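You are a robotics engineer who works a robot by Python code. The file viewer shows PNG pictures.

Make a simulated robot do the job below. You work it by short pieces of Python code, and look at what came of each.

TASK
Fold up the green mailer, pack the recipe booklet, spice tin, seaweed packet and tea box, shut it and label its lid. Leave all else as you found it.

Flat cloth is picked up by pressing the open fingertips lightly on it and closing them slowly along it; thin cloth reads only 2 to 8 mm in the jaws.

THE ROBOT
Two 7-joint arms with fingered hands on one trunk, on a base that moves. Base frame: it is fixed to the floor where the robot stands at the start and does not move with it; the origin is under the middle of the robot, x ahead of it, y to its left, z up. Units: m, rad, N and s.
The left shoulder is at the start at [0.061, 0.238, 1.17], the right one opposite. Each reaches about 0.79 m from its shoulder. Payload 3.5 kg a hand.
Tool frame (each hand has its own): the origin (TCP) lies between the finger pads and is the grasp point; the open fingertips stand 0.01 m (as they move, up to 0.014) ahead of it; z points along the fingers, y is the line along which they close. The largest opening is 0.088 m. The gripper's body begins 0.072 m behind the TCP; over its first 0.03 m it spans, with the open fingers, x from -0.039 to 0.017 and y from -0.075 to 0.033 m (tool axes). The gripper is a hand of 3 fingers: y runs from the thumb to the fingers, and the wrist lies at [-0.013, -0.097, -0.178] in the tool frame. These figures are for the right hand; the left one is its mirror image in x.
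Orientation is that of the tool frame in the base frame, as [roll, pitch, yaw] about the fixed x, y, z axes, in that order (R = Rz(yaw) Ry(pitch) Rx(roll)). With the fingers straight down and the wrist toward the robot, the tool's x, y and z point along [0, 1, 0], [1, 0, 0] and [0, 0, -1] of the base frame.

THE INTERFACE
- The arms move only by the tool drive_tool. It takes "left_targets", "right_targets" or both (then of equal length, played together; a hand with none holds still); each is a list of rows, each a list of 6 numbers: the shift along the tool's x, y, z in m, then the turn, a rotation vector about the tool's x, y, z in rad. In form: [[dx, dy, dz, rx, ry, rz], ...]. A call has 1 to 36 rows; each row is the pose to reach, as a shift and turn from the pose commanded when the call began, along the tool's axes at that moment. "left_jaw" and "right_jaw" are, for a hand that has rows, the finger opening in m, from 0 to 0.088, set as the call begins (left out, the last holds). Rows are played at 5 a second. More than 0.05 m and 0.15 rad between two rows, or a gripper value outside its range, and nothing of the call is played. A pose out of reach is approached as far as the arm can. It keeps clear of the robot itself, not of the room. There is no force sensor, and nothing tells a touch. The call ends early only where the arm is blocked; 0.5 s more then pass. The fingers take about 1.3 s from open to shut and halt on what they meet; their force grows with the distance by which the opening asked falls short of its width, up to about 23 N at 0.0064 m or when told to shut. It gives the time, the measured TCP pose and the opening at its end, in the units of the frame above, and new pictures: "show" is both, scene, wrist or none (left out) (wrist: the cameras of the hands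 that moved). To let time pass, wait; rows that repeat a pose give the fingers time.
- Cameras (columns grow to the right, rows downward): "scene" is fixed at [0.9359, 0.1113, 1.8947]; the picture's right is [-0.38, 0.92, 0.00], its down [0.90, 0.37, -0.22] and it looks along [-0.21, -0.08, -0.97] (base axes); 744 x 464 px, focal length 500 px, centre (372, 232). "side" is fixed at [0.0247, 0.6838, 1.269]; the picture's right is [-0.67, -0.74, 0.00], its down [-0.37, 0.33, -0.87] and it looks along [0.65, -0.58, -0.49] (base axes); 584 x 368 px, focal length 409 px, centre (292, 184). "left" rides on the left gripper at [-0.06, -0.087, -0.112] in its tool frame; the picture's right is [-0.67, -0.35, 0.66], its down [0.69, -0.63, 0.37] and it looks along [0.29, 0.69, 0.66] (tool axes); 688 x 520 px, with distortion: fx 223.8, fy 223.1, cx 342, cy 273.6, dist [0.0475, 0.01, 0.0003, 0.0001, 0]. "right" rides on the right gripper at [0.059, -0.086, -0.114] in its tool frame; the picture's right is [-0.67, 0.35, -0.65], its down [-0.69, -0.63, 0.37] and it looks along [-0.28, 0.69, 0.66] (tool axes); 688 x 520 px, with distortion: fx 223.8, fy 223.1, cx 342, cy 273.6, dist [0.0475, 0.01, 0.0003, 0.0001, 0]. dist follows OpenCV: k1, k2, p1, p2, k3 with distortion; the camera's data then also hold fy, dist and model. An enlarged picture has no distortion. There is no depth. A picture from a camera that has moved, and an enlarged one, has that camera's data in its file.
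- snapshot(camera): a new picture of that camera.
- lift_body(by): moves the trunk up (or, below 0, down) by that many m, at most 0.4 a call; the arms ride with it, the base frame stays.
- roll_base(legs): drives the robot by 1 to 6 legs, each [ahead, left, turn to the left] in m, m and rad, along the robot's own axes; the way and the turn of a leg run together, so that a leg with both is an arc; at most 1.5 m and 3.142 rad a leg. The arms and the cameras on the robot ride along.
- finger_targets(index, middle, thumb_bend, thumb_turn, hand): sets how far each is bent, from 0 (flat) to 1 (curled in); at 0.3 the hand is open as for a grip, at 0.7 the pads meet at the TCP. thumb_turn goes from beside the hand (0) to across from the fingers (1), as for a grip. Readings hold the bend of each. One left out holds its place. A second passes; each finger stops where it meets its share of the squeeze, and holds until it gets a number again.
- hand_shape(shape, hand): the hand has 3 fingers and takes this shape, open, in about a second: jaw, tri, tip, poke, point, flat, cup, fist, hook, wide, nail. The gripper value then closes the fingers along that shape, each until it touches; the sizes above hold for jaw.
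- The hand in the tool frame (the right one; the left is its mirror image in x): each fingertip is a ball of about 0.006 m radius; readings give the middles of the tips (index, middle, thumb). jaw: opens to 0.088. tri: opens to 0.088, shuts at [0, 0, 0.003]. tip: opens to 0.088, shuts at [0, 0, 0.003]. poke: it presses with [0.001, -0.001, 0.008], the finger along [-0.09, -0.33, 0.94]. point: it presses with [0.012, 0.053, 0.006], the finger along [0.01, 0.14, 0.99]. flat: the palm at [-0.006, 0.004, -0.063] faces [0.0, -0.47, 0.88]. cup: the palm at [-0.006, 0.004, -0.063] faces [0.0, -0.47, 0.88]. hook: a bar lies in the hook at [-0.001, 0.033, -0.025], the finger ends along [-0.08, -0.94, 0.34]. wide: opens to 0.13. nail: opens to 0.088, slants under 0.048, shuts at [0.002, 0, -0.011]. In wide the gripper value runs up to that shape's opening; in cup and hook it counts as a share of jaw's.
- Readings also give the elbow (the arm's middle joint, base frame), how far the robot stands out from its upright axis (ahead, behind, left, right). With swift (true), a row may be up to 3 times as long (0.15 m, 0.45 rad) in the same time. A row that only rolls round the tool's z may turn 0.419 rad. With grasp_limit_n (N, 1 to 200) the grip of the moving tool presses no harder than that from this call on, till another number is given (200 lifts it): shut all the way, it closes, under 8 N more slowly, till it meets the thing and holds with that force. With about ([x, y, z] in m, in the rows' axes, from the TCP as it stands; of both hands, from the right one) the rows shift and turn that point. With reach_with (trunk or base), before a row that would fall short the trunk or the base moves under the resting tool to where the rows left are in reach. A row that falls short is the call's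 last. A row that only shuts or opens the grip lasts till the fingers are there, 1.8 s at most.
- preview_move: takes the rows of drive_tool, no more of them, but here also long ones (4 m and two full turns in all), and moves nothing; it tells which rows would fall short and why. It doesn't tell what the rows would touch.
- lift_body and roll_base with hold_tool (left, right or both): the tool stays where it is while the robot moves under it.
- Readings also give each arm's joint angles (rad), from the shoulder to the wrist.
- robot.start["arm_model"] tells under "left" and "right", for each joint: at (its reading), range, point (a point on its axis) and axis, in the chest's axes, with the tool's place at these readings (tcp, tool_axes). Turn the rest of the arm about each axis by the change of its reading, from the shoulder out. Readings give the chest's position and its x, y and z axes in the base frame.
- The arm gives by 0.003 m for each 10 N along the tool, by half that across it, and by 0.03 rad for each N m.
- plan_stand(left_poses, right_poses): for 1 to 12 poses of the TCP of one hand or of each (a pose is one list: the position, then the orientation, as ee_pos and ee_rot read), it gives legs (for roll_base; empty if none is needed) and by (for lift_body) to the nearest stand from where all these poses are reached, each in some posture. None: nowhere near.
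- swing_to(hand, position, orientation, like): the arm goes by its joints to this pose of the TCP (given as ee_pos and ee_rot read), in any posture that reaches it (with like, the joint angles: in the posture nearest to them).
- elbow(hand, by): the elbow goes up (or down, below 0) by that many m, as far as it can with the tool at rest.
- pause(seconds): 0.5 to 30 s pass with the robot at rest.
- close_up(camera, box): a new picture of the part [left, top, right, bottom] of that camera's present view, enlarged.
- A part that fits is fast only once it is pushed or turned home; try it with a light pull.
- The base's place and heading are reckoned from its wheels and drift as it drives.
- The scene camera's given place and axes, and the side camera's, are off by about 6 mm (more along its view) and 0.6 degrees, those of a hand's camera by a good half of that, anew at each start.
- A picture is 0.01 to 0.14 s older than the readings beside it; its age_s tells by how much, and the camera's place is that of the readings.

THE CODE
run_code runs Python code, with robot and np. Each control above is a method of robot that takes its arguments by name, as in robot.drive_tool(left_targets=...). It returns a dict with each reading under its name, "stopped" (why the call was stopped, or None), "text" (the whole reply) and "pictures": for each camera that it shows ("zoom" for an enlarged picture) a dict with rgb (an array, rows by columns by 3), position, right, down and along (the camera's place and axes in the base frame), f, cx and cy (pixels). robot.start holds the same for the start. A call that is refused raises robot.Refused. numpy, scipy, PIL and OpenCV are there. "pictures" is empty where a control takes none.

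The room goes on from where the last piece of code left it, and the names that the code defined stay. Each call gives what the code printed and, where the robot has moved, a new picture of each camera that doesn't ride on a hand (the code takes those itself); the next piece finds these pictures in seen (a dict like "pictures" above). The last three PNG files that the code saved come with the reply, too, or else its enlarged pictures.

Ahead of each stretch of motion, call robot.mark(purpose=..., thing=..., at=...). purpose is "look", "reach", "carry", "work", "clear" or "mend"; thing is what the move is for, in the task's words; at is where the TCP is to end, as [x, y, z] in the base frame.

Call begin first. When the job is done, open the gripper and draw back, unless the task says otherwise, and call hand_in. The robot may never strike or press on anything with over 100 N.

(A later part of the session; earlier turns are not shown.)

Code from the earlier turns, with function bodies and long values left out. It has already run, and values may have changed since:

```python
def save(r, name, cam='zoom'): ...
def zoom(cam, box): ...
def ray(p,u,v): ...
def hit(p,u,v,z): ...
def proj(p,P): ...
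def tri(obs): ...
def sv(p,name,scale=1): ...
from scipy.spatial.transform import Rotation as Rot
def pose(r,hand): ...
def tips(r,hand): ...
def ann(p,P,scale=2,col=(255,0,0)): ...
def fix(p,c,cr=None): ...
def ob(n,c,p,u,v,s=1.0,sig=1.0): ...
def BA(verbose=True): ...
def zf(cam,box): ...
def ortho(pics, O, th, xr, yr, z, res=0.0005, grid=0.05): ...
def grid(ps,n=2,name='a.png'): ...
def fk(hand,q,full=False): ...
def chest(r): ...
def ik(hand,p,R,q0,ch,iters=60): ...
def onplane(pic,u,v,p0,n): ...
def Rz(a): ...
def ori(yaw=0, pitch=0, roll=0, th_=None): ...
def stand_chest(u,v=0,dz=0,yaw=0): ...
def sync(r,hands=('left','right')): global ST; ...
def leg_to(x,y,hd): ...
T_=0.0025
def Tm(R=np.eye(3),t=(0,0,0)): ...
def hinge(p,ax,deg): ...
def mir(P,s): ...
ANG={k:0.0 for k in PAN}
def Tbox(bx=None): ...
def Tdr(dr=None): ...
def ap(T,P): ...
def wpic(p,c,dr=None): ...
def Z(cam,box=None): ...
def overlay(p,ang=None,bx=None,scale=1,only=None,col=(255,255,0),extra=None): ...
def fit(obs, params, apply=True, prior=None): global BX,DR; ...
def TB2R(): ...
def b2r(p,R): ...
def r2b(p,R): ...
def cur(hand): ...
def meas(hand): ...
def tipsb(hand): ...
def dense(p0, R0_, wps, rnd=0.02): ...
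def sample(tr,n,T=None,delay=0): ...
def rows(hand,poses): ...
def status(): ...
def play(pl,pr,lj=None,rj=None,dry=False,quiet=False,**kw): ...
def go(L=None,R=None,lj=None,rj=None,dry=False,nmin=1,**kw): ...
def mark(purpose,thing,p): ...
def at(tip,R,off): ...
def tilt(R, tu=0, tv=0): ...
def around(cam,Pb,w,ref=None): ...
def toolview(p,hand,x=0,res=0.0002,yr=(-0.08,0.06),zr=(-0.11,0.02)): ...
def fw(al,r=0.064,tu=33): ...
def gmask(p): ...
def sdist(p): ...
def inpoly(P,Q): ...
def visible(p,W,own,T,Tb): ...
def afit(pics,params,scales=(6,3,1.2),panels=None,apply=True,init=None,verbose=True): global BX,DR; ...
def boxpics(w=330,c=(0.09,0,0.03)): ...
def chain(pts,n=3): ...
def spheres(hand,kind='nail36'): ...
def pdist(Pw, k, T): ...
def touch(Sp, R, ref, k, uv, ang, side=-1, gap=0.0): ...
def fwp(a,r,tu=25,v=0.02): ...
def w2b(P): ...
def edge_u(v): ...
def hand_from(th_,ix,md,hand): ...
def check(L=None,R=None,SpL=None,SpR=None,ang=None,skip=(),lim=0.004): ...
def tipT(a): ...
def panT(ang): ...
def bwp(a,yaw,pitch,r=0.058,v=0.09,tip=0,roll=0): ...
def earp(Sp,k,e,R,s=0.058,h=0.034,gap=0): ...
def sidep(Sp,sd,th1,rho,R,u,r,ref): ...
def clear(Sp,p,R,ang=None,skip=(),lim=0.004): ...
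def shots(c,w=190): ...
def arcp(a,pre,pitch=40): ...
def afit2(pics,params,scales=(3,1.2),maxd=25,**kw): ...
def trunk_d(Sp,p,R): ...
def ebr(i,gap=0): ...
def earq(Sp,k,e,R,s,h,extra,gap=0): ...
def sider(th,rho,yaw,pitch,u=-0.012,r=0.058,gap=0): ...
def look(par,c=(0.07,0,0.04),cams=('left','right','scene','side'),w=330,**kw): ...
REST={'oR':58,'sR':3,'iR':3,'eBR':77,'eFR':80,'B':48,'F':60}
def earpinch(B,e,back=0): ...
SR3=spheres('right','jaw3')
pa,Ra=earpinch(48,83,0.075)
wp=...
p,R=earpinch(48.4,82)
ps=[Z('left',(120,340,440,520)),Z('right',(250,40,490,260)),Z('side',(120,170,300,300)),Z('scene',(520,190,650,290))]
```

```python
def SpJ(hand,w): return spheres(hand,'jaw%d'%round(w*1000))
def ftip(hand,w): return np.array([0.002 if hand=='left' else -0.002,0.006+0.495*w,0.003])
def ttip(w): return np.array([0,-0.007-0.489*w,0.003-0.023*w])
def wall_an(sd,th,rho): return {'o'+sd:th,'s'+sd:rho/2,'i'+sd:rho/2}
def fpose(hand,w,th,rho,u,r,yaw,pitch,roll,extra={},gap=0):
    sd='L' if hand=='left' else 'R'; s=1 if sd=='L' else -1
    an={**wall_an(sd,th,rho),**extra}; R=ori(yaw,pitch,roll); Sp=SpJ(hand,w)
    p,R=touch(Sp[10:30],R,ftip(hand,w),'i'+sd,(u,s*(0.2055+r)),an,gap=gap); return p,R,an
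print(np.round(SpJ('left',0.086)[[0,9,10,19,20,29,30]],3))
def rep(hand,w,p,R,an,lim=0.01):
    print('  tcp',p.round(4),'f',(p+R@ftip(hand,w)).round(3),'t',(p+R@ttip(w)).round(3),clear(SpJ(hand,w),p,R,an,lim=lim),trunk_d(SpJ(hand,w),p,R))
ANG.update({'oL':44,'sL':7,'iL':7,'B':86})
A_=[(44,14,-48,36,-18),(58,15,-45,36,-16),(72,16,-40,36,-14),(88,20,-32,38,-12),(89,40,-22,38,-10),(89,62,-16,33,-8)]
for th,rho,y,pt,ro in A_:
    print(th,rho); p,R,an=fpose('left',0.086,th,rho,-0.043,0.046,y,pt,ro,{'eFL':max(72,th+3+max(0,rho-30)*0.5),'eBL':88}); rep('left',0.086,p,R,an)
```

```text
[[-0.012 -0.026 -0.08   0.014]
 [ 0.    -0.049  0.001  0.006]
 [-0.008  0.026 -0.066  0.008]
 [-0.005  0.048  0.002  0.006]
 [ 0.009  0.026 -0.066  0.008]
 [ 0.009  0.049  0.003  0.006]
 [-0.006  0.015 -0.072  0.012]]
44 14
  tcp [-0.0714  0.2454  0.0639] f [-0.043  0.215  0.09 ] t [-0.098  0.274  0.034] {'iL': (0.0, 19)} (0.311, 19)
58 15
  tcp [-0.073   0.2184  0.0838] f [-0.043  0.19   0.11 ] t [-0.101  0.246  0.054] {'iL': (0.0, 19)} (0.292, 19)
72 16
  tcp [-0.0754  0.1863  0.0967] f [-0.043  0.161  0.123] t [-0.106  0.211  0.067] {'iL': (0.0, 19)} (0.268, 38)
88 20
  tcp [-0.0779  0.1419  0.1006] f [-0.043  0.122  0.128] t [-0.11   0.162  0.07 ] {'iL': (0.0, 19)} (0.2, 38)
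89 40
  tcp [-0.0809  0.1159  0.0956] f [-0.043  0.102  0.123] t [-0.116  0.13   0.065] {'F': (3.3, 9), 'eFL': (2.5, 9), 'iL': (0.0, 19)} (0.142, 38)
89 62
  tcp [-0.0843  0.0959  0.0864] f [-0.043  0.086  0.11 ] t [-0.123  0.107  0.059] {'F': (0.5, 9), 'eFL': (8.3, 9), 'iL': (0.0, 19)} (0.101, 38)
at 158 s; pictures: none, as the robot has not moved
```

```python
UF,RF,W1=-0.054,0.045,0.088
A_=[(44,14,-50,36,-18),(57,15,-47,36,-16),(71,16,-44,36,-14),(88,20,-40,36,-12),(89,42,-33,35,-10),(89,60,-26,33,-8),(89,72,-17,32,-6)]
PA=[]
for th,rho,y,pt,ro in A_:
    print(th,rho); p,R,an=fpose('left',W1,th,rho,UF,RF,y,pt,ro,{'eFL':max(72,th+3+max(0,rho-30)*0.5),'eBL':88}); rep('left',W1,p,R,an,0.012); PA.append((p,R))
p0,Rw,_=fpose('left',W1,44,14,UF,RF,-50,36,-18,gap=0.007)
Rc=cur('left')[1]; pc=cur('left')[0]
wp=[(pc+[0,0.004,0.075],Rc,0.04),(np.array([-0.03,0.11,0.15]),ori(-55,14,-5),0.046,0.04),(np.array([-0.07,0.245,0.135]),ori(-52,30,-14),0.046,0.04),(p0+[-0.005,0.026,0.018],Rw,0.03),(p0,Rw,0.018,0.008)]
check(wp,None,SpJ('left',W1),SR3,lim=0.012)
go(wp+[(p,R,0.016) for p,R in PA[1:]],None,dry=True)
```

```text
44 14
  tcp [-0.0818  0.2462  0.0626] f [-0.054  0.215  0.089] t [-0.108  0.277  0.032] {'iL': (0.0, 19)} (0.304, 19)
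57 15
  tcp [-0.0835  0.2215  0.0811] f [-0.054  0.191  0.107] t [-0.111  0.25   0.051] {'iL': (0.0, 19)} (0.286, 19)
71 16
  tcp [-0.0851  0.1907  0.0945] f [-0.054  0.162  0.121] t [-0.114  0.218  0.064] {'iL': (0.0, 19)} (0.264, 19)
88 20
  tcp [-0.0871  0.1473  0.1003] f [-0.054  0.121  0.127] t [-0.118  0.173  0.07 ] {'iL': (0.0, 19)} (0.223, 38)
89 42
  tcp [-0.0904  0.1224  0.095 ] f [-0.054  0.1    0.121] t [-0.124  0.144  0.066] {'iL': (0.0, 19)} (0.175, 38)
89 60
  tcp [-0.0936  0.1053  0.0865] f [-0.054  0.088  0.111] t [-0.131  0.123  0.058] {'F': (7.8, 9), 'eFL': (9.4, 9), 'iL': (0.0, 19)} (0.134, 38)
89 72
  tcp [-0.0963  0.0924  0.0784] f [-0.054  0.081  0.102] t [-0.136  0.105  0.051] {'iL': (0.0, 19)} (0.093, 38)
0 L {'base': (-0.2, 29), 'table': (2.3, 29)} R {}
1 L {'base': (11.1, 29)} R {}
12 L {'iL': (0.6, 9)} R {}
17 L {'iL': (6.0, 29)} R {}
18 L {'iL': (5.1, 19)} R {}
22 L {'iL': (9.5, 19)} R {}
23 L {'iL': (7.0, 19)} R {}
rows 12 hand-hand min 0.072
29 rows every row is in reach
left fingertips at the last pose, as now bent (base frame): [[0.47, 0.366, 0.885], [0.477, 0.378, 0.883], [0.401, 0.4, 0.838]]
at 160 s; pictures: scene, side
```

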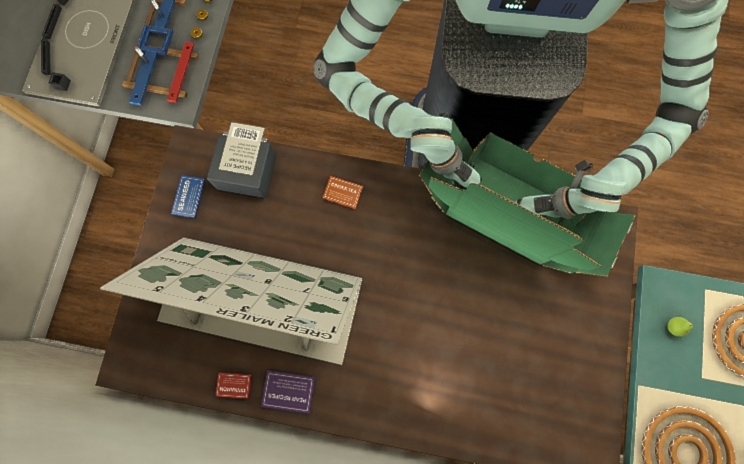

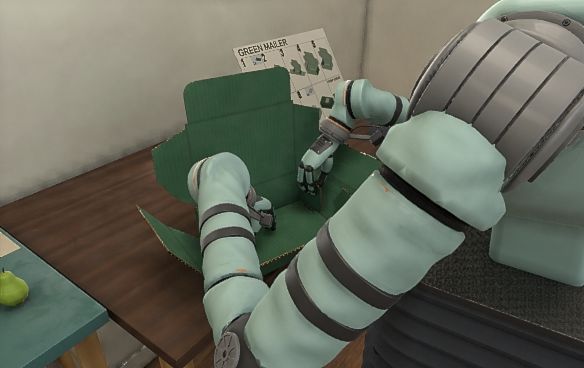

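```python
wp=[(pc+[0,0.004,0.085],Rc,0.04),(np.array([-0.03,0.10,0.168]),ori(-55,10,-5),0.046,0.04),(np.array([-0.07,0.262,0.15]),ori(-52,26,-14),0.046,0.04),(p0+[-0.005,0.028,0.018],Rw,0.03),(p0,Rw,0.018,0.008)]
check(wp,None,SpJ('left',W1),SR3,lim=0.012)
mark('work','mailer left side wall',PA[2][0])
go(wp+[(p,R,0.013) for p,R in PA[1:3]],None,lj=W1)
ANG.update({'oL':71,'sL':8,'iL':8,'eBL':86,'eFL':78})
ps=look(['BX','F','B','oL','iL','eBL','eFL','eFR','oR'])
```

```text
0 L {'base': (-0.1, 29), 'table': (2.4, 29)} R {}
1 L {'base': (11.3, 29)} R {}
24 L {'iL': (9.8, 19)} R {}
25 L {'iL': (7.0, 19)} R {}
rows 13 hand-hand min 0.072
19 rows; clock 165.1
left tcp [-0.0859  0.1909  0.0936] err mm [-0.8  0.2 -0.9] rad [-0.003 -0.002 -0.   ] open 0.0864 bend [0.31, 0.3, 0.3, 0.97] 
    tips [[-0.061, 0.1592, 0.1218], [-0.0484, 0.1668, 0.1185], [-0.1149, 0.2188, 0.0634]] 
    q [0.14, 0.686, 0.079, 1.703, 2.435, -1.639, -0.641] elb [-0.44  0.24  0.15]
right tcp [ 0.029  -0.1189  0.0489] err mm [-1.8  0.6  1.5] rad [-0.003 -0.002  0.004] open 0.0002 bend [0.71, 0.71, 0.69, 1.0] 
    tips [[0.023, -0.1165, 0.0456], [0.0382, -0.1161, 0.047], [0.0297, -0.1258, 0.0467]] 
    q [0.417, 0.611, -0.59, 2.154, 1.232, -1.539, 0.222] elb [-0.046 -0.483  0.144]
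BX [ 0.5254  0.2767 -0.1216] {'F': 59.1, 'B': 85.4, 'oL': 70.5, 'iL': 5.1, 'eBL': 78.2, 'eFL': 75.2, 'eFR': 82.6, 'oR': 57.5} unfit []
at 165 s; pictures: scene, side, a.png
```

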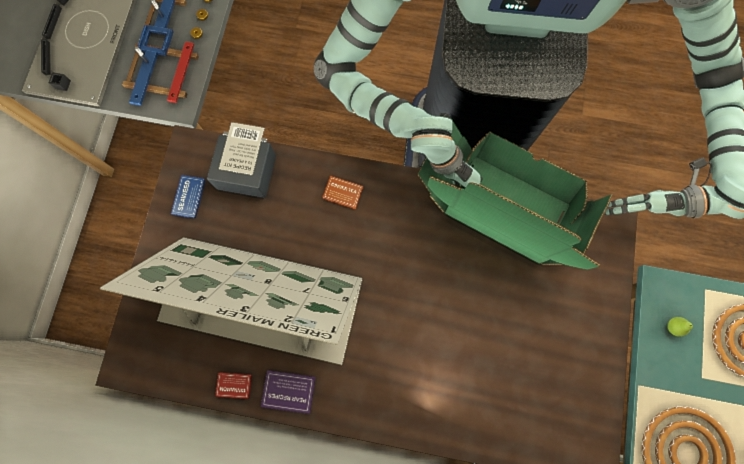

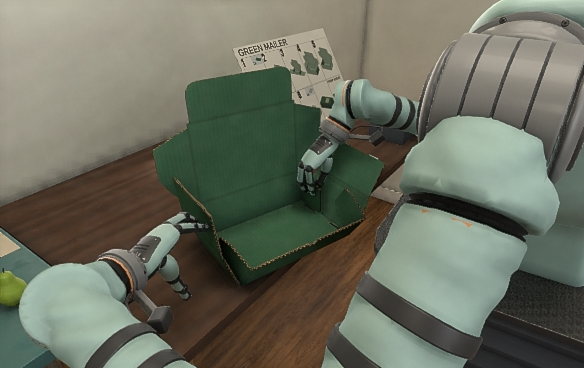

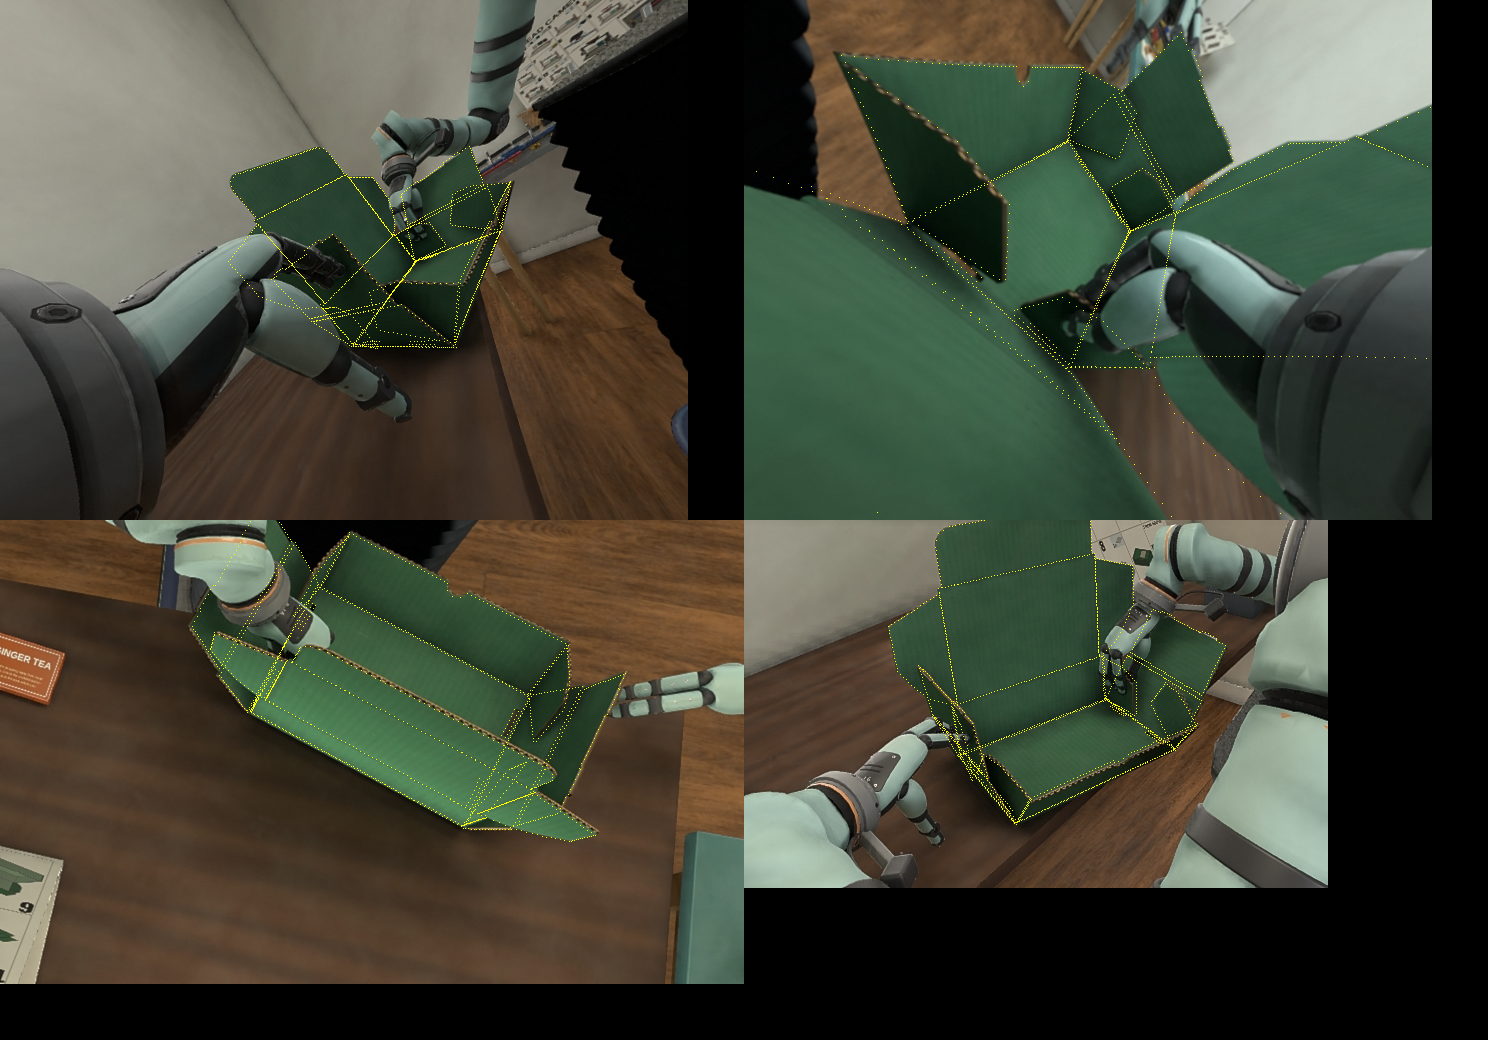

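```python
ps=[Z('left',(250,200,480,370)),Z('right',(330,70,500,260)),Z('side',(150,160,300,300)),Z('scene',(530,180,630,280))]
afit2(ps,['B','eBL','oL','iL','eFL'])
grid([overlay(p) for p in ps],2,'a.png'); grid(ps,2,'b.png')
```

```text
BX [ 0.5254  0.2767 -0.1216] {'B': 86.0, 'eBL': 79.9, 'oL': 71.2, 'iL': 3.7, 'eFL': 77.8} unfit []
at 165 s; pictures: a.png, b.png
```

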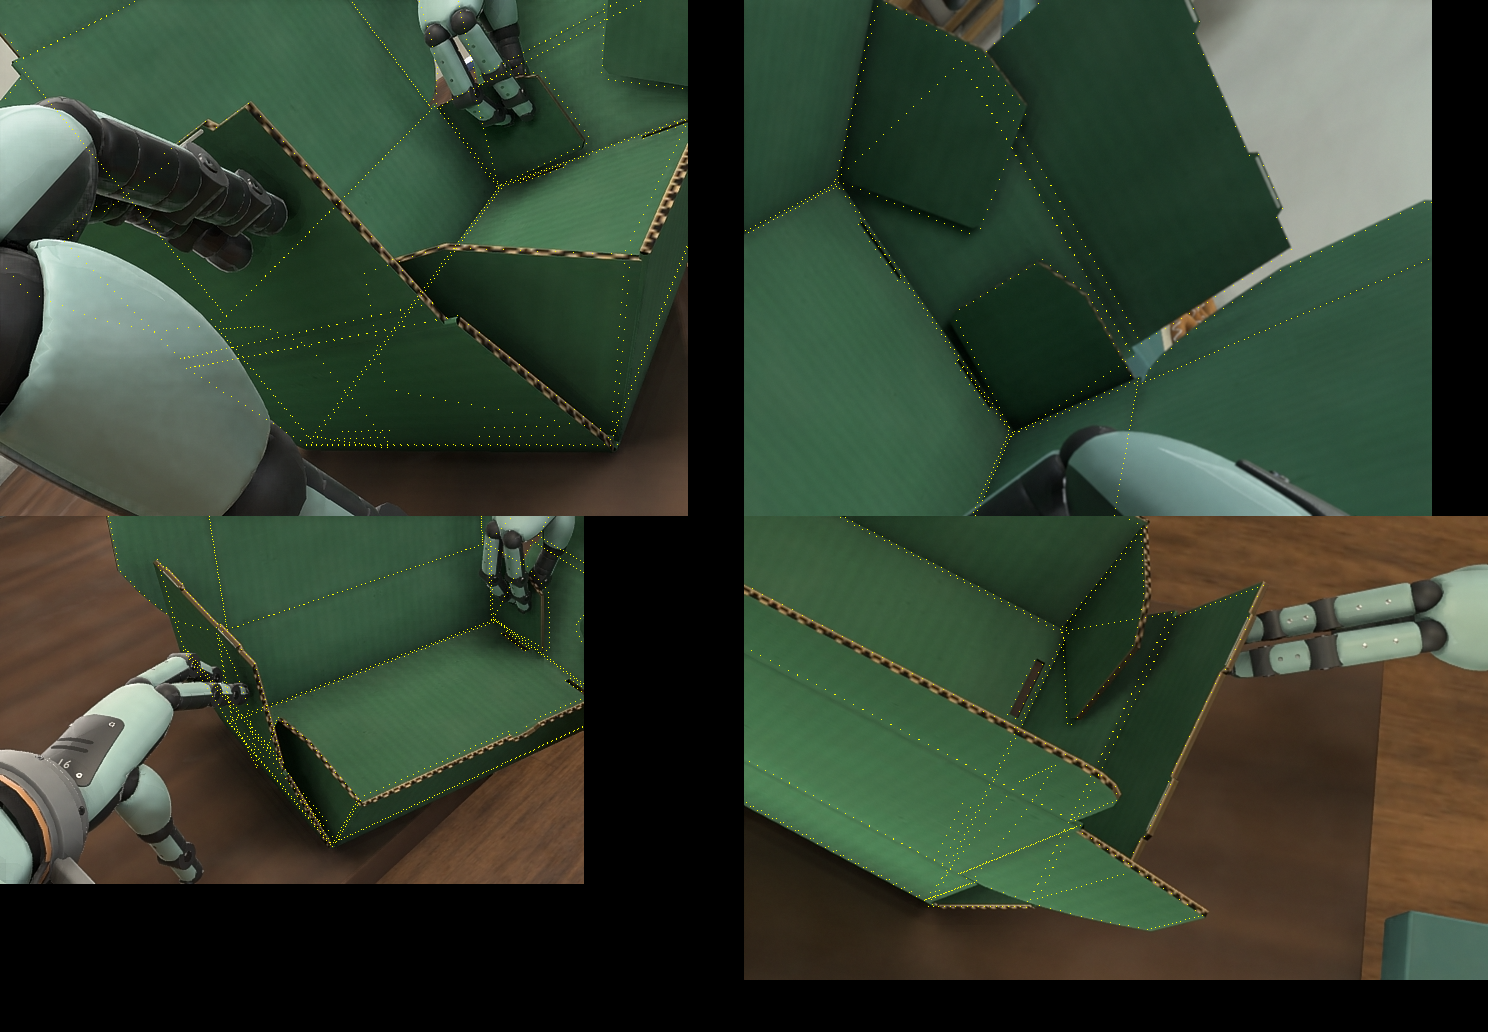

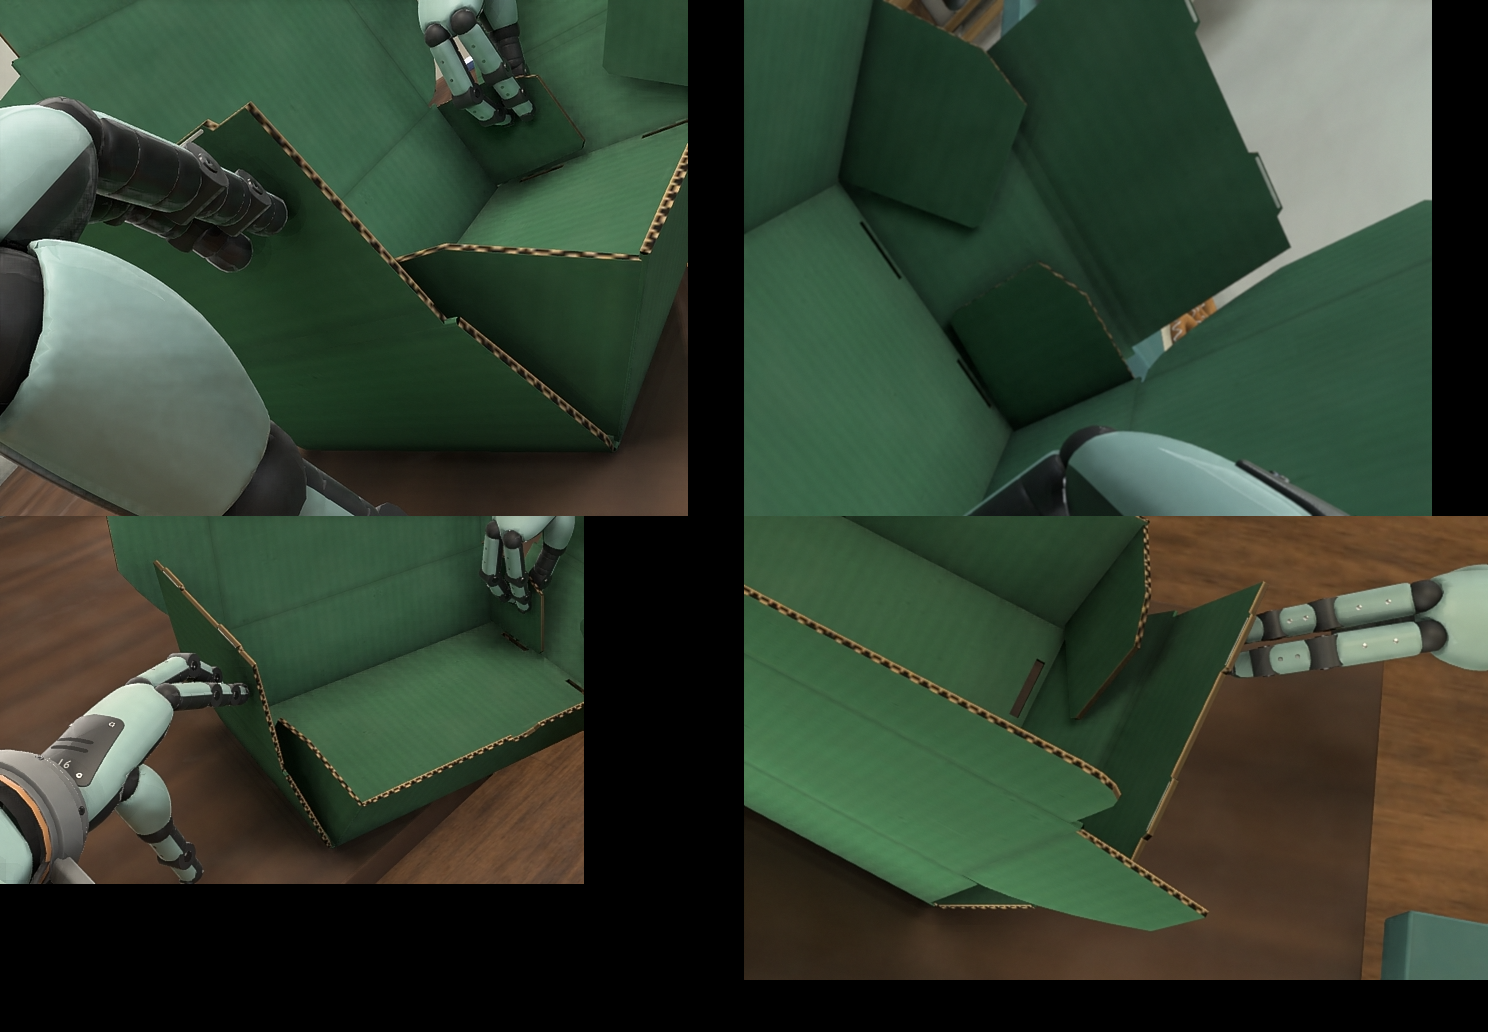

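```python
pr,Rr=cur('right'); pa_,Ra_=earpinch(87,90); pb_,Rb_=earpinch(93,90)
Rw_=[(pr+pb_-pa_,Rb_@Ra_.T@Rr,0.006),(pr+pb_-pa_+[0,0,-0.0045],Rb_@Ra_.T@Rr,0.004)]
PA=[]
for th,rho,y,pt,ro in A_[3:]:
    p,R,an=fpose('left',W1,th,rho,UF,RF,y,pt,ro); PA.append((p,R))
tl=dense(*cur('left'),[(p,R,0.011) for p,R in PA[:2]]); tr=dense(*cur('right'),Rw_)
nl=int(np.ceil(tl[0][-1])); n=nl+2
mark('work','mailer left side wall',PA[1][0])
play(sample(tl,n,nl,2),sample(tr,n,4))
ANG.update({'oL':89,'sL':21,'iL':21,'eBL':90,'eFL':97,'B':92})
ps=look(['BX','F','B','oL','sL','iL','eBL','eFL','eFR','oR'])
```

```text
11 rows; clock 167.8
left tcp [-0.0924  0.1234  0.0968] err mm [-2.   1.   1.8] rad [-0.007 -0.003 -0.   ] open 0.0881 bend [0.29, 0.3, 0.3, 0.97] 
    tips [[-0.0591, 0.0971, 0.1253], [-0.0507, 0.1074, 0.1215], [-0.1266, 0.1455, 0.0673]] 
    q [-0.072, 0.489, 0.089, 2.1, 1.958, -1.34, -0.513] elb [-0.487  0.173  0.117]
right tcp [ 0.0246 -0.1135  0.0434] err mm [-1.2  2.3  6. ] rad [-0.003 -0.005  0.002] open 0.0002 bend [0.71, 0.71, 0.69, 1.0] 
    tips [[0.0189, -0.1111, 0.0395], [0.0352, -0.1124, 0.0426], [0.0257, -0.1216, 0.0409]] 
    q [0.372, 0.588, -0.628, 2.199, 1.065, -1.524, 0.204] elb [-0.059 -0.481  0.139]
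BX [ 0.5228  0.2767 -0.1146] {'F': 60.0, 'B': 89.9, 'oL': 90.0, 'sL': 36.1, 'iL': -1.7, 'eBL': 90.0, 'eFL': 102.8, 'eFR': 82.3, 'oR': 56.0} unfit ['eBL']
at 168 s; pictures: scene, side, a.png
```

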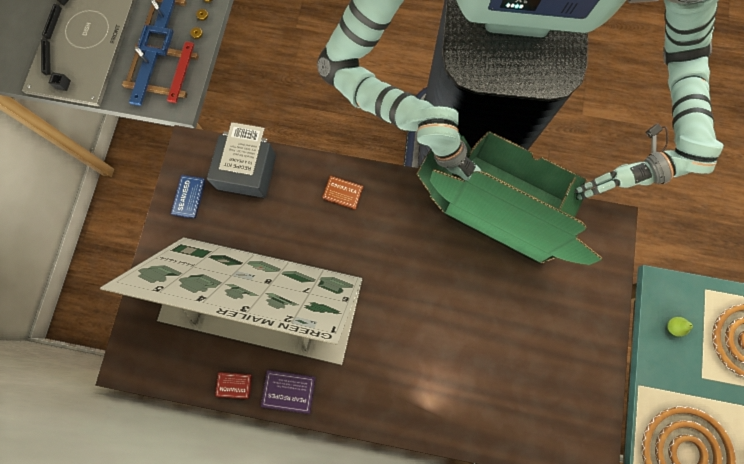

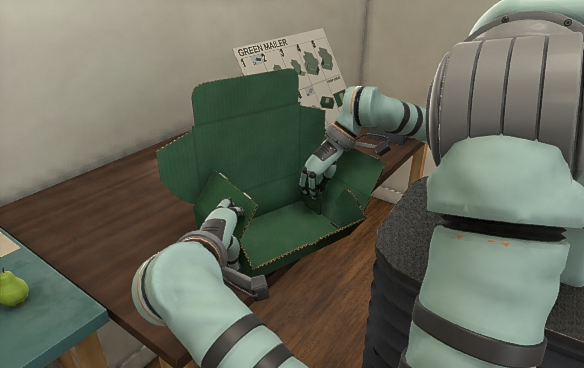

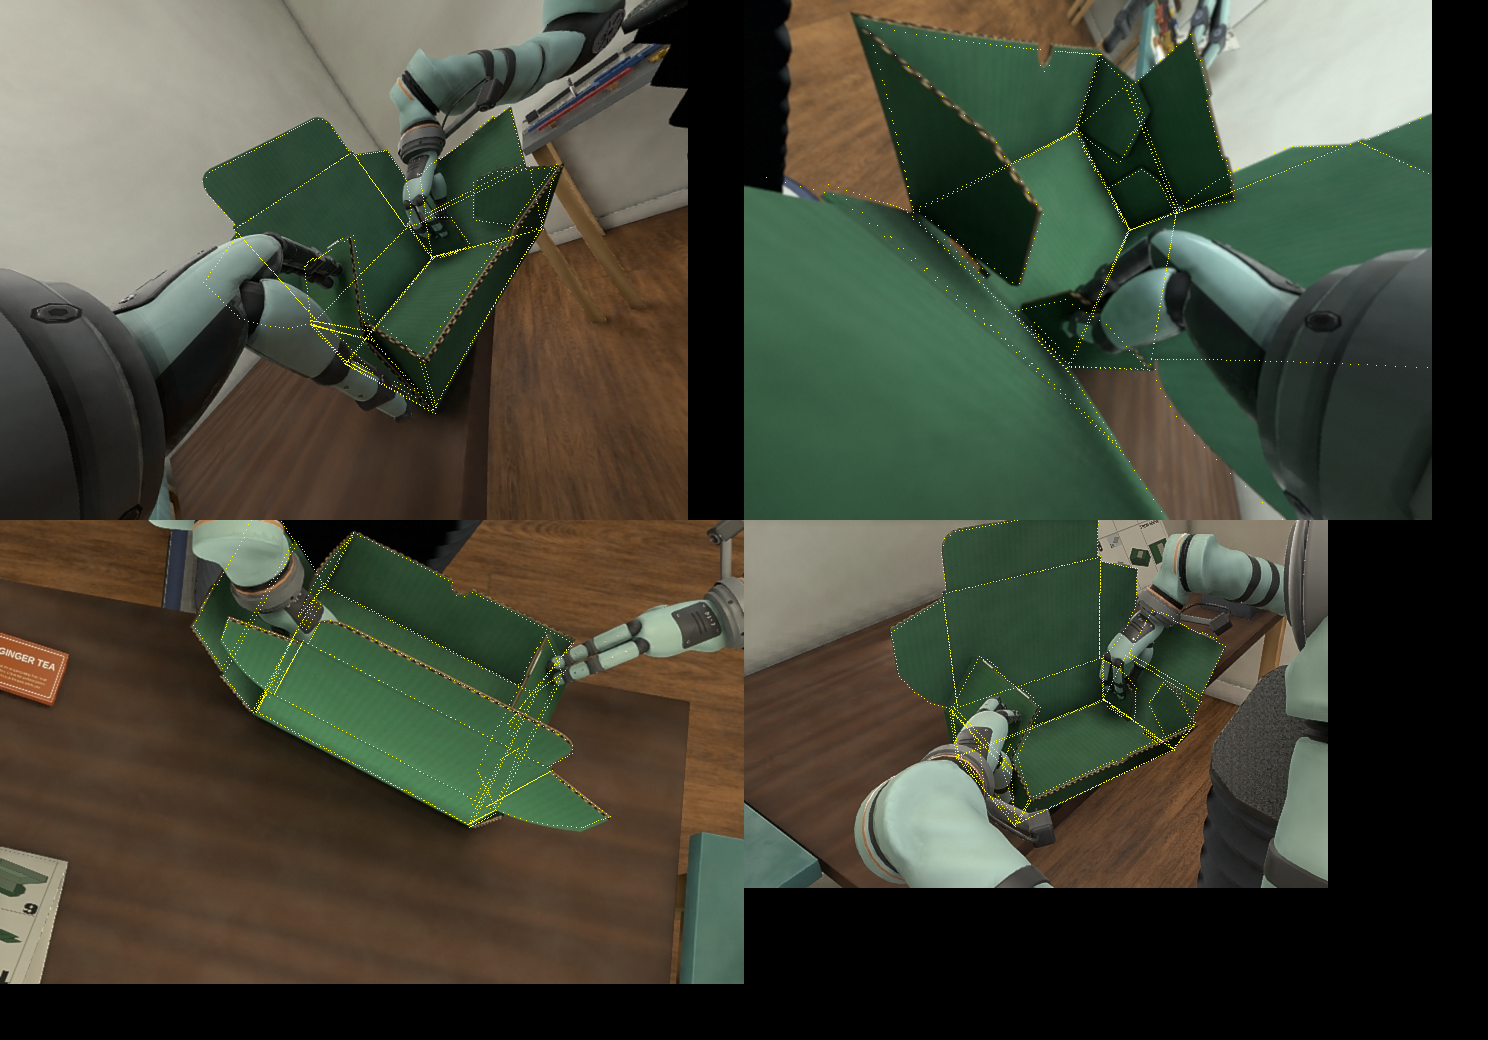

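```python
PA=[]
for th,rho,y,pt,ro in [(90,60,-26,33,-8),(90,74,-17,32,-6)]:
    p,R,an=fpose('left',W1,th,rho,UF,RF,y,pt,ro,gap=-0.001); rep('left',W1,p,R,an,0.015); PA.append((p,R))
mark('work','mailer left inner wall',PA[1][0])
go([(p,R,0.011) for p,R in PA],None)
ANG.update({'oL':89,'sL':45,'iL':27,'eFL':118})
ps=look(['BX','F','B','oL','sL','iL','eFL','eFR','oR'])
```

```text
tcp [-0.0936  0.1028  0.0849] f [-0.054  0.085  0.109] t [-0.131  0.121  0.057] {'F': (8.4, 8), 'eFL': (9.8, 9), 'iL': (-1.0, 19)} (0.126, 38)
  tcp [-0.0963  0.0894  0.0749] f [-0.054  0.078  0.098] t [-0.136  0.102  0.048] {'iL': (-1.0, 19)} (0.084, 38)
11 rows; clock 170.5
left tcp [-0.0967  0.0902  0.0799] err mm [-0.4  0.8  5.1] rad [-0.009 -0.005  0.002] open 0.0856 bend [0.34, 0.3, 0.3, 0.97] 
    tips [[-0.06, 0.0735, 0.1014], [-0.0512, 0.0865, 0.1028], [-0.137, 0.1023, 0.0525]] 
    q [-0.293, 0.232, 0.005, 2.342, 1.37, -1.147, -0.394] elb [-0.518  0.08   0.103]
right tcp [ 0.0263 -0.1137  0.0434] err mm [-1.2  2.   6. ] rad [-0.002 -0.007  0.005] open 0.0002 bend [0.71, 0.71, 0.68, 1.0] 
    tips [[0.0206, -0.1113, 0.0395], [0.0351, -0.1117, 0.0427], [0.0273, -0.1218, 0.0409]] 
    q [0.374, 0.588, -0.628, 2.199, 1.066, -1.525, 0.206] elb [-0.059 -0.478  0.137]
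BX [ 0.5218  0.2769 -0.1005] {'F': 59.6, 'B': 89.1, 'oL': 90.7, 'sL': 45.0, 'iL': 23.2, 'eFL': 100.5, 'eFR': 82.1, 'oR': 56.4} unfit ['sL']
at 170 s; pictures: scene, side, a.png
```

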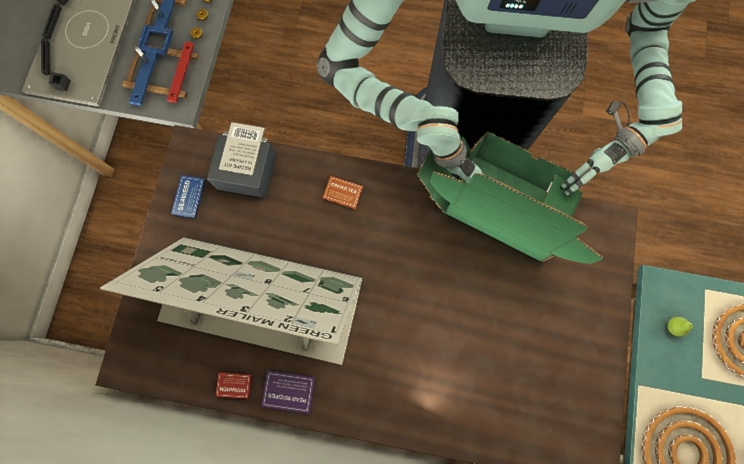

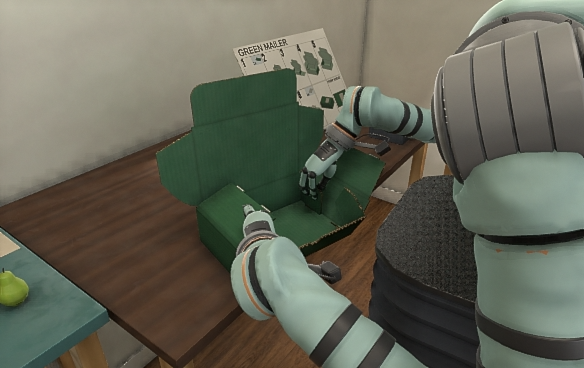

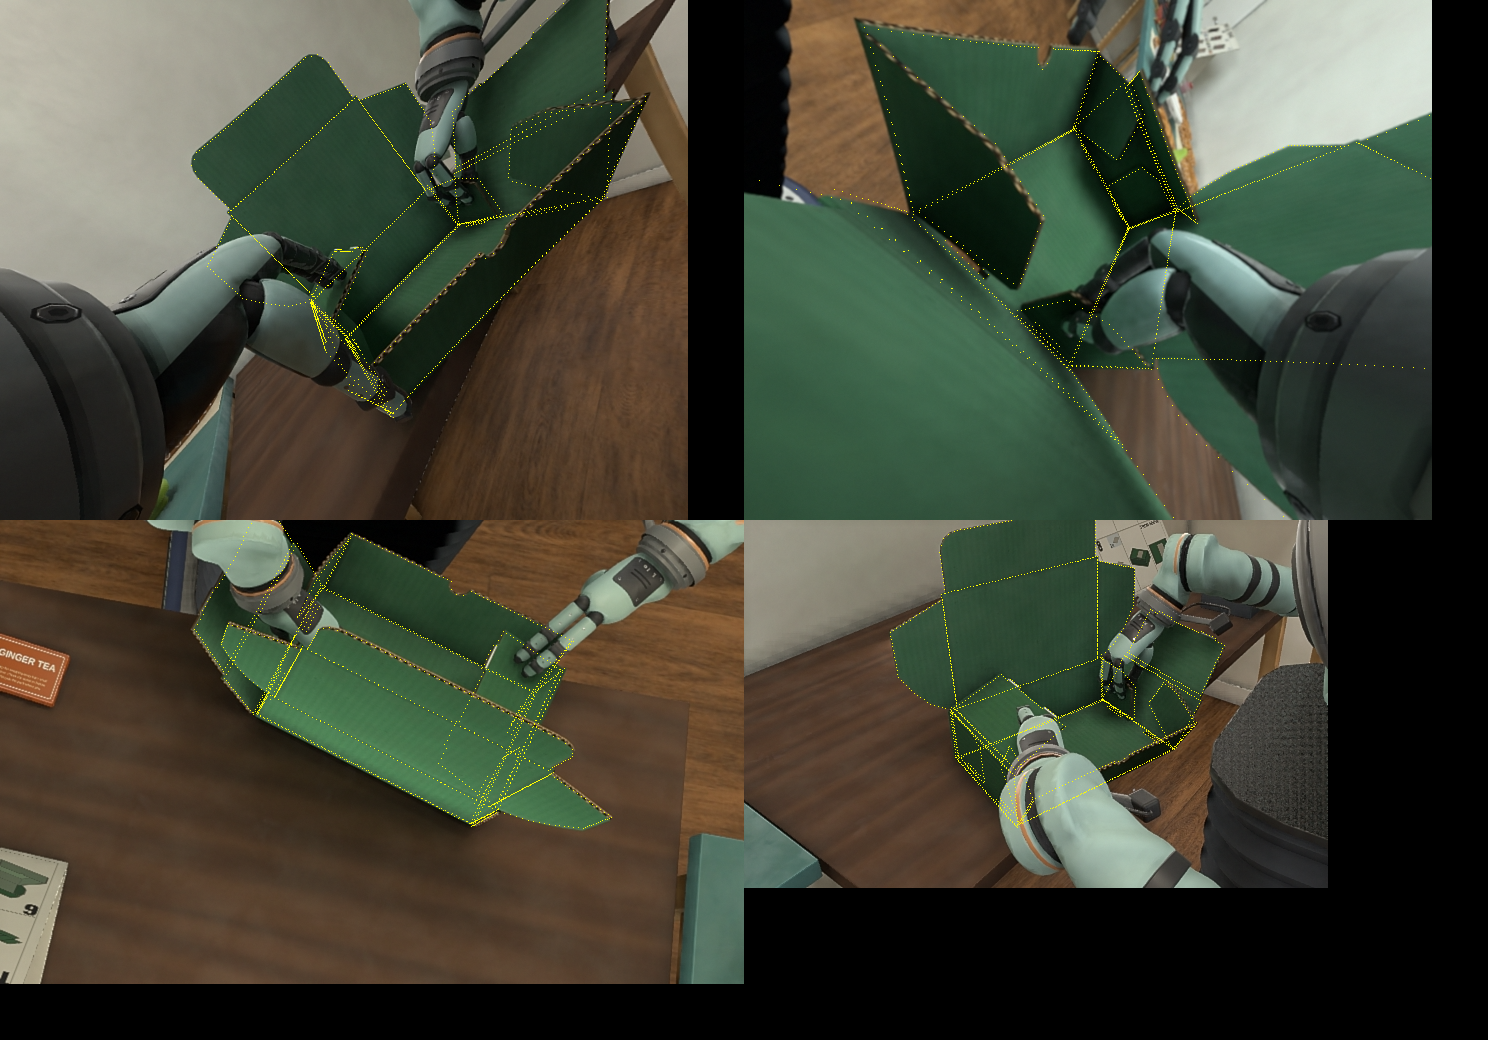

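```python
def twop(hand,w,Pf,Pt,roll=0):
    # tool pose with finger centre at Pf and thumb toward Pt
    d=np.array(Pf)-np.array(Pt); yaw=np.degrees(np.arctan2(d[1],d[0])); pit=np.degrees(np.arctan2(d[2],np.hypot(d[0],d[1])))
    R=ori(yaw,pit,roll); dl=ftip(hand,w)-ttip(w); dl/=np.linalg.norm(dl)
    a=np.cross(R@dl,d/np.linalg.norm(d)); R=Rot.from_rotvec(a).as_matrix()@R
    return np.array(Pf)-R@ftip(hand,w),R
def fpt(hand,w,th,rho,u,r,Ptxy,roll=0,gap=0,sign=-1):
    # fingers touch the inner wall, thumb at the given (u,v), its height follows from the opening
    D=np.linalg.norm(ftip(hand,w)-ttip(w)); s=1 if hand=='left' else -1; sd='L' if s>0 else 'R'; an=wall_an(sd,th,rho)
    T=panT({**ANG,**an})['i'+sd]; Pf=ap(T,[u,s*(0.2055+r),-T_-0.006])
    for _ in range(4):
        dz=np.sqrt(max(D**2-(Pf[0]-Ptxy[0])**2-(Pf[1]-Ptxy[1])**2,0))
        p,R=twop(hand,w,Pf,[Ptxy[0],Ptxy[1],Pf[2]+sign*dz],roll)
        p,R=touch(SpJ(hand,w)[10:30],R,ftip(hand,w),'i'+sd,(u,s*(0.2055+r)),an,gap=gap); Pf=p+R@ftip(hand,w)
    return p,R,an
W2=0.055
q1=fpt('left',W1,90,68,-0.055,0.046,(-0.117,0.109),-5,gap=0.0015); rep('left',W1,*q1,0.012)
Q=[]
for rho,xy,F_ in((69,(-0.0935,0.104),84),(85,(-0.0915,0.107),86),(101,(-0.091,0.111),86)):
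    p,R,an=fpt('left',W2,90,rho,-0.055,0.046,xy,-4); Q.append((p,R)); rep('left',W2,p,R,{**an,'F':F_,'eFL':90},0.012)
go([q1[:2]+(0.015,)]+[(p,R,0.012) for p,R in Q],None,dry=True)
print(Rot.from_matrix(q1[1].T@Q[0][1]).magnitude(), np.linalg.norm(q1[0]-Q[0][0]))
```

```text
tcp [-0.0876  0.0949  0.0716] f [-0.055  0.081  0.106] t [-0.117  0.109  0.034] {'F': (6.3, 5), 'eFL': (9.2, 5), 'iL': (1.5, 19)} (0.108, 38)
  tcp [-0.0761  0.0922  0.0814] f [-0.055  0.08   0.104] t [-0.094  0.104  0.055] {'F': (1.1, 9), 'eFL': (11.3, 9), 'iL': (0.0, 19)} (0.128, 38)
  tcp [-0.0749  0.0908  0.0694] f [-0.055  0.074  0.09 ] t [-0.092  0.107  0.045] {'F': (1.8, 9), 'eFL': (9.2, 9), 'iL': (0.0, 19)} (0.156, 38)
  tcp [-0.0745  0.0918  0.0592] f [-0.055  0.072  0.078] t [-0.091  0.111  0.037] {'F': (1.9, 9), 'eFL': (6.3, 9), 'oL': (9.2, 9), 'iL': (0.0, 29)} (0.17, 38)
20 rows every row is in reach
left fingertips at the last pose, as now bent (base frame): [[0.468, 0.345, 0.868], [0.483, 0.351, 0.872], [0.428, 0.411, 0.81]]
0.12934449089002692 0.015372574642491409
at 170 s; pictures: scene, side
```

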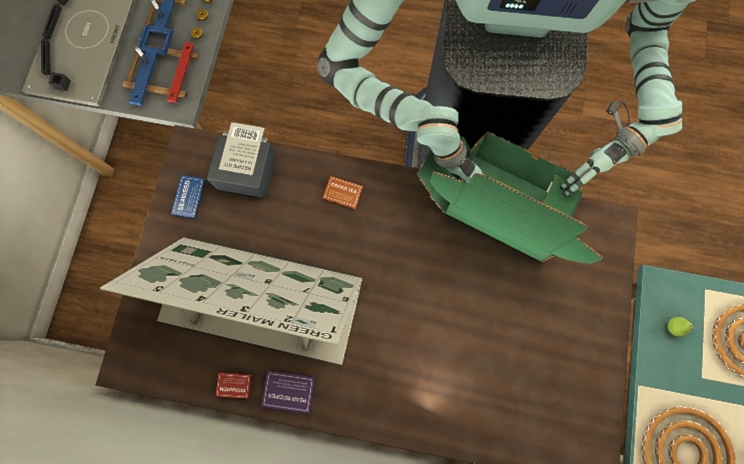

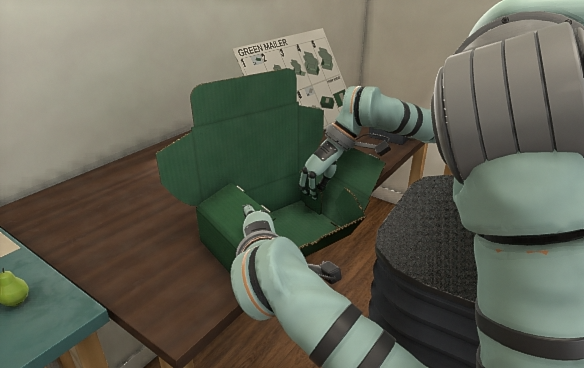

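```python
q1=fpt('left',W1,90,66,-0.055,0.046,(-0.119,0.108),-5,gap=0.003)
q2=fpt('left',W2,90,67,-0.055,0.046,(-0.0925,0.104),-4,gap=0.001)
mark('work','mailer front wall',q2[0])
go([q1[:2]+(0.03,)],None,quiet=True)
tl=dense(*cur('left'),[q2[:2]+(0.03,)])
play(sample(tl,3,2),None,lj=W2)
ANG.update({'F':84,'eFL':90,'eFR':86})
ps=look(['BX','F','B','oL','iL','eFL','eFR','oR'])
```

```text
3 rows; clock 172.9
left tcp [-0.0765  0.095   0.0846] err mm [-0.9  2.1  1.4] rad [-0.003 -0.003 -0.001] open 0.072 bend [0.37, 0.4, 0.39, 0.98] 
    tips [[-0.0557, 0.0757, 0.1123], [-0.0486, 0.0868, 0.1119], [-0.0947, 0.1057, 0.0548]] 
    q [-0.202, 0.305, 0.037, 2.065, 2.032, -1.131, -1.009] elb [-0.502  0.119  0.1  ]
right tcp [ 0.0258 -0.1142  0.0434] err mm [-1.1  2.   6. ] rad [-0.004 -0.004  0.001] open 0.0002 bend [0.71, 0.71, 0.68, 1.0] 
    tips [[0.0202, -0.1117, 0.0395], [0.0346, -0.1123, 0.0426], [0.0272, -0.1212, 0.0408]] 
    q [0.374, 0.588, -0.628, 2.199, 1.065, -1.525, 0.206] elb [-0.063 -0.481  0.136]
BX [ 0.5213  0.2773 -0.1013] {'F': 84.3, 'B': 89.1, 'oL': 91.9, 'iL': 11.7, 'eFL': 90.0, 'eFR': 84.9, 'oR': 54.6} unfit ['eFL']
at 173 s; pictures: scene, side, a.png
```

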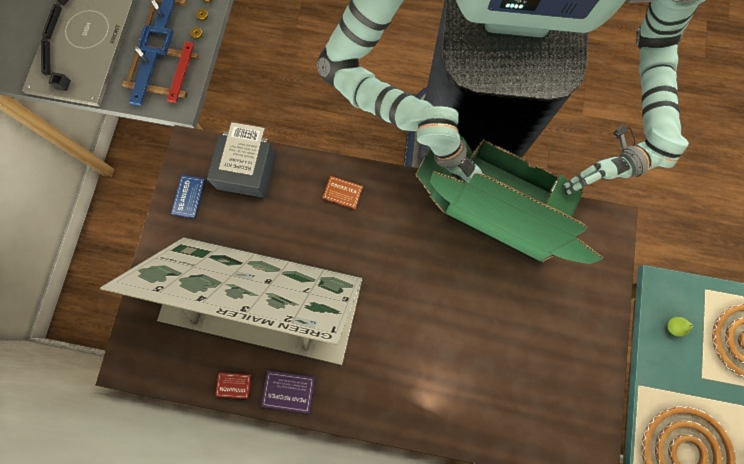

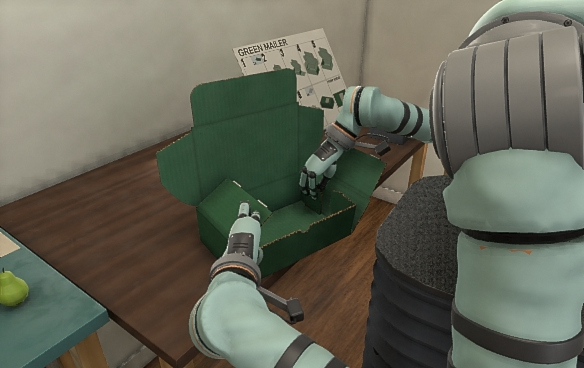

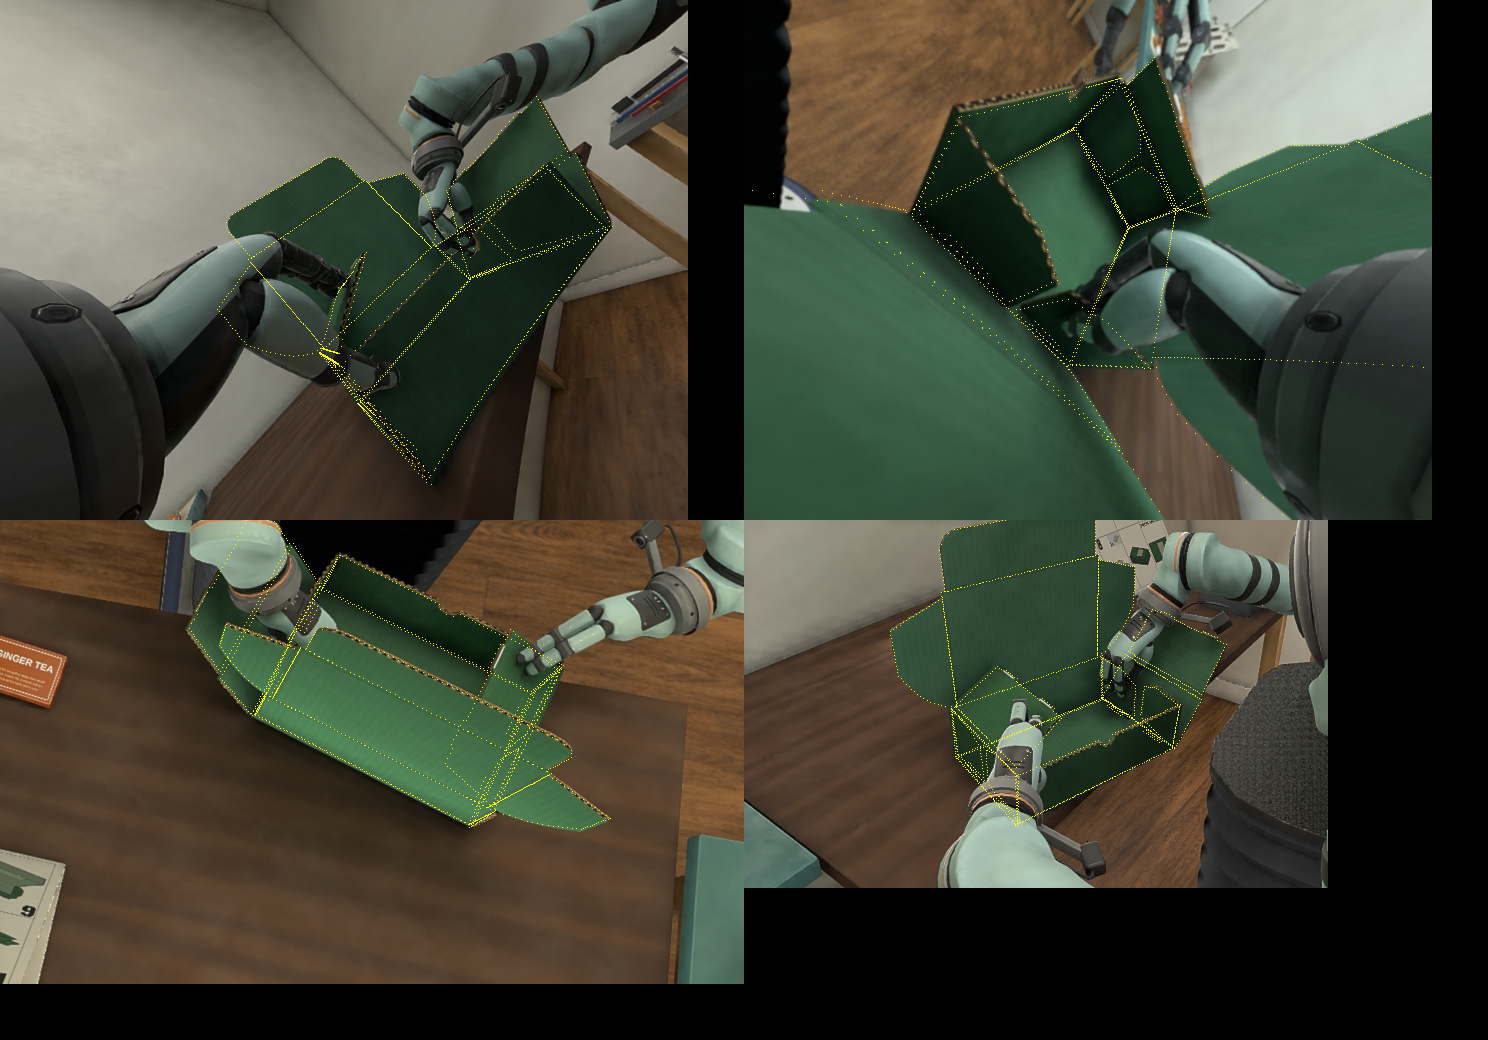

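```python
def fresh():
    r=robot.snapshot(camera='left'); print([k for k in r if k!='pictures'][:40]) if 'left_opening' not in r else None
    sync(r,()); status()
fresh()
ps=look(['F','oL','iL','eFR'])
```

```text
['stopped', 'text', 'taken']
left tcp [-0.0761  0.0946  0.0846] err mm [-0.9  2.1  1.4] rad [-0.003 -0.003 -0.001] open 0.072 bend [0.37, 0.4, 0.39, 0.98] 
    tips [[-0.0552, 0.0753, 0.1123], [-0.0481, 0.0864, 0.1119], [-0.0943, 0.1053, 0.0548]] 
    q [-0.202, 0.305, 0.037, 2.065, 2.032, -1.131, -1.009] elb [-0.502  0.118  0.1  ]
right tcp [ 0.0264 -0.1146  0.0434] err mm [-1.1  2.   6. ] rad [-0.004 -0.004  0.001] open 0.0002 bend [0.71, 0.71, 0.68, 1.0] 
    tips [[0.0208, -0.1121, 0.0395], [0.0353, -0.1127, 0.0426], [0.0278, -0.1215, 0.0408]] 
    q [0.374, 0.588, -0.628, 2.199, 1.065, -1.525, 0.206] elb [-0.062 -0.481  0.136]
BX [ 0.5213  0.2773 -0.1013] {'F': 84.3, 'oL': 91.9, 'iL': 11.7, 'eFR': 84.9} unfit []
at 173 s; pictures: a.png
```

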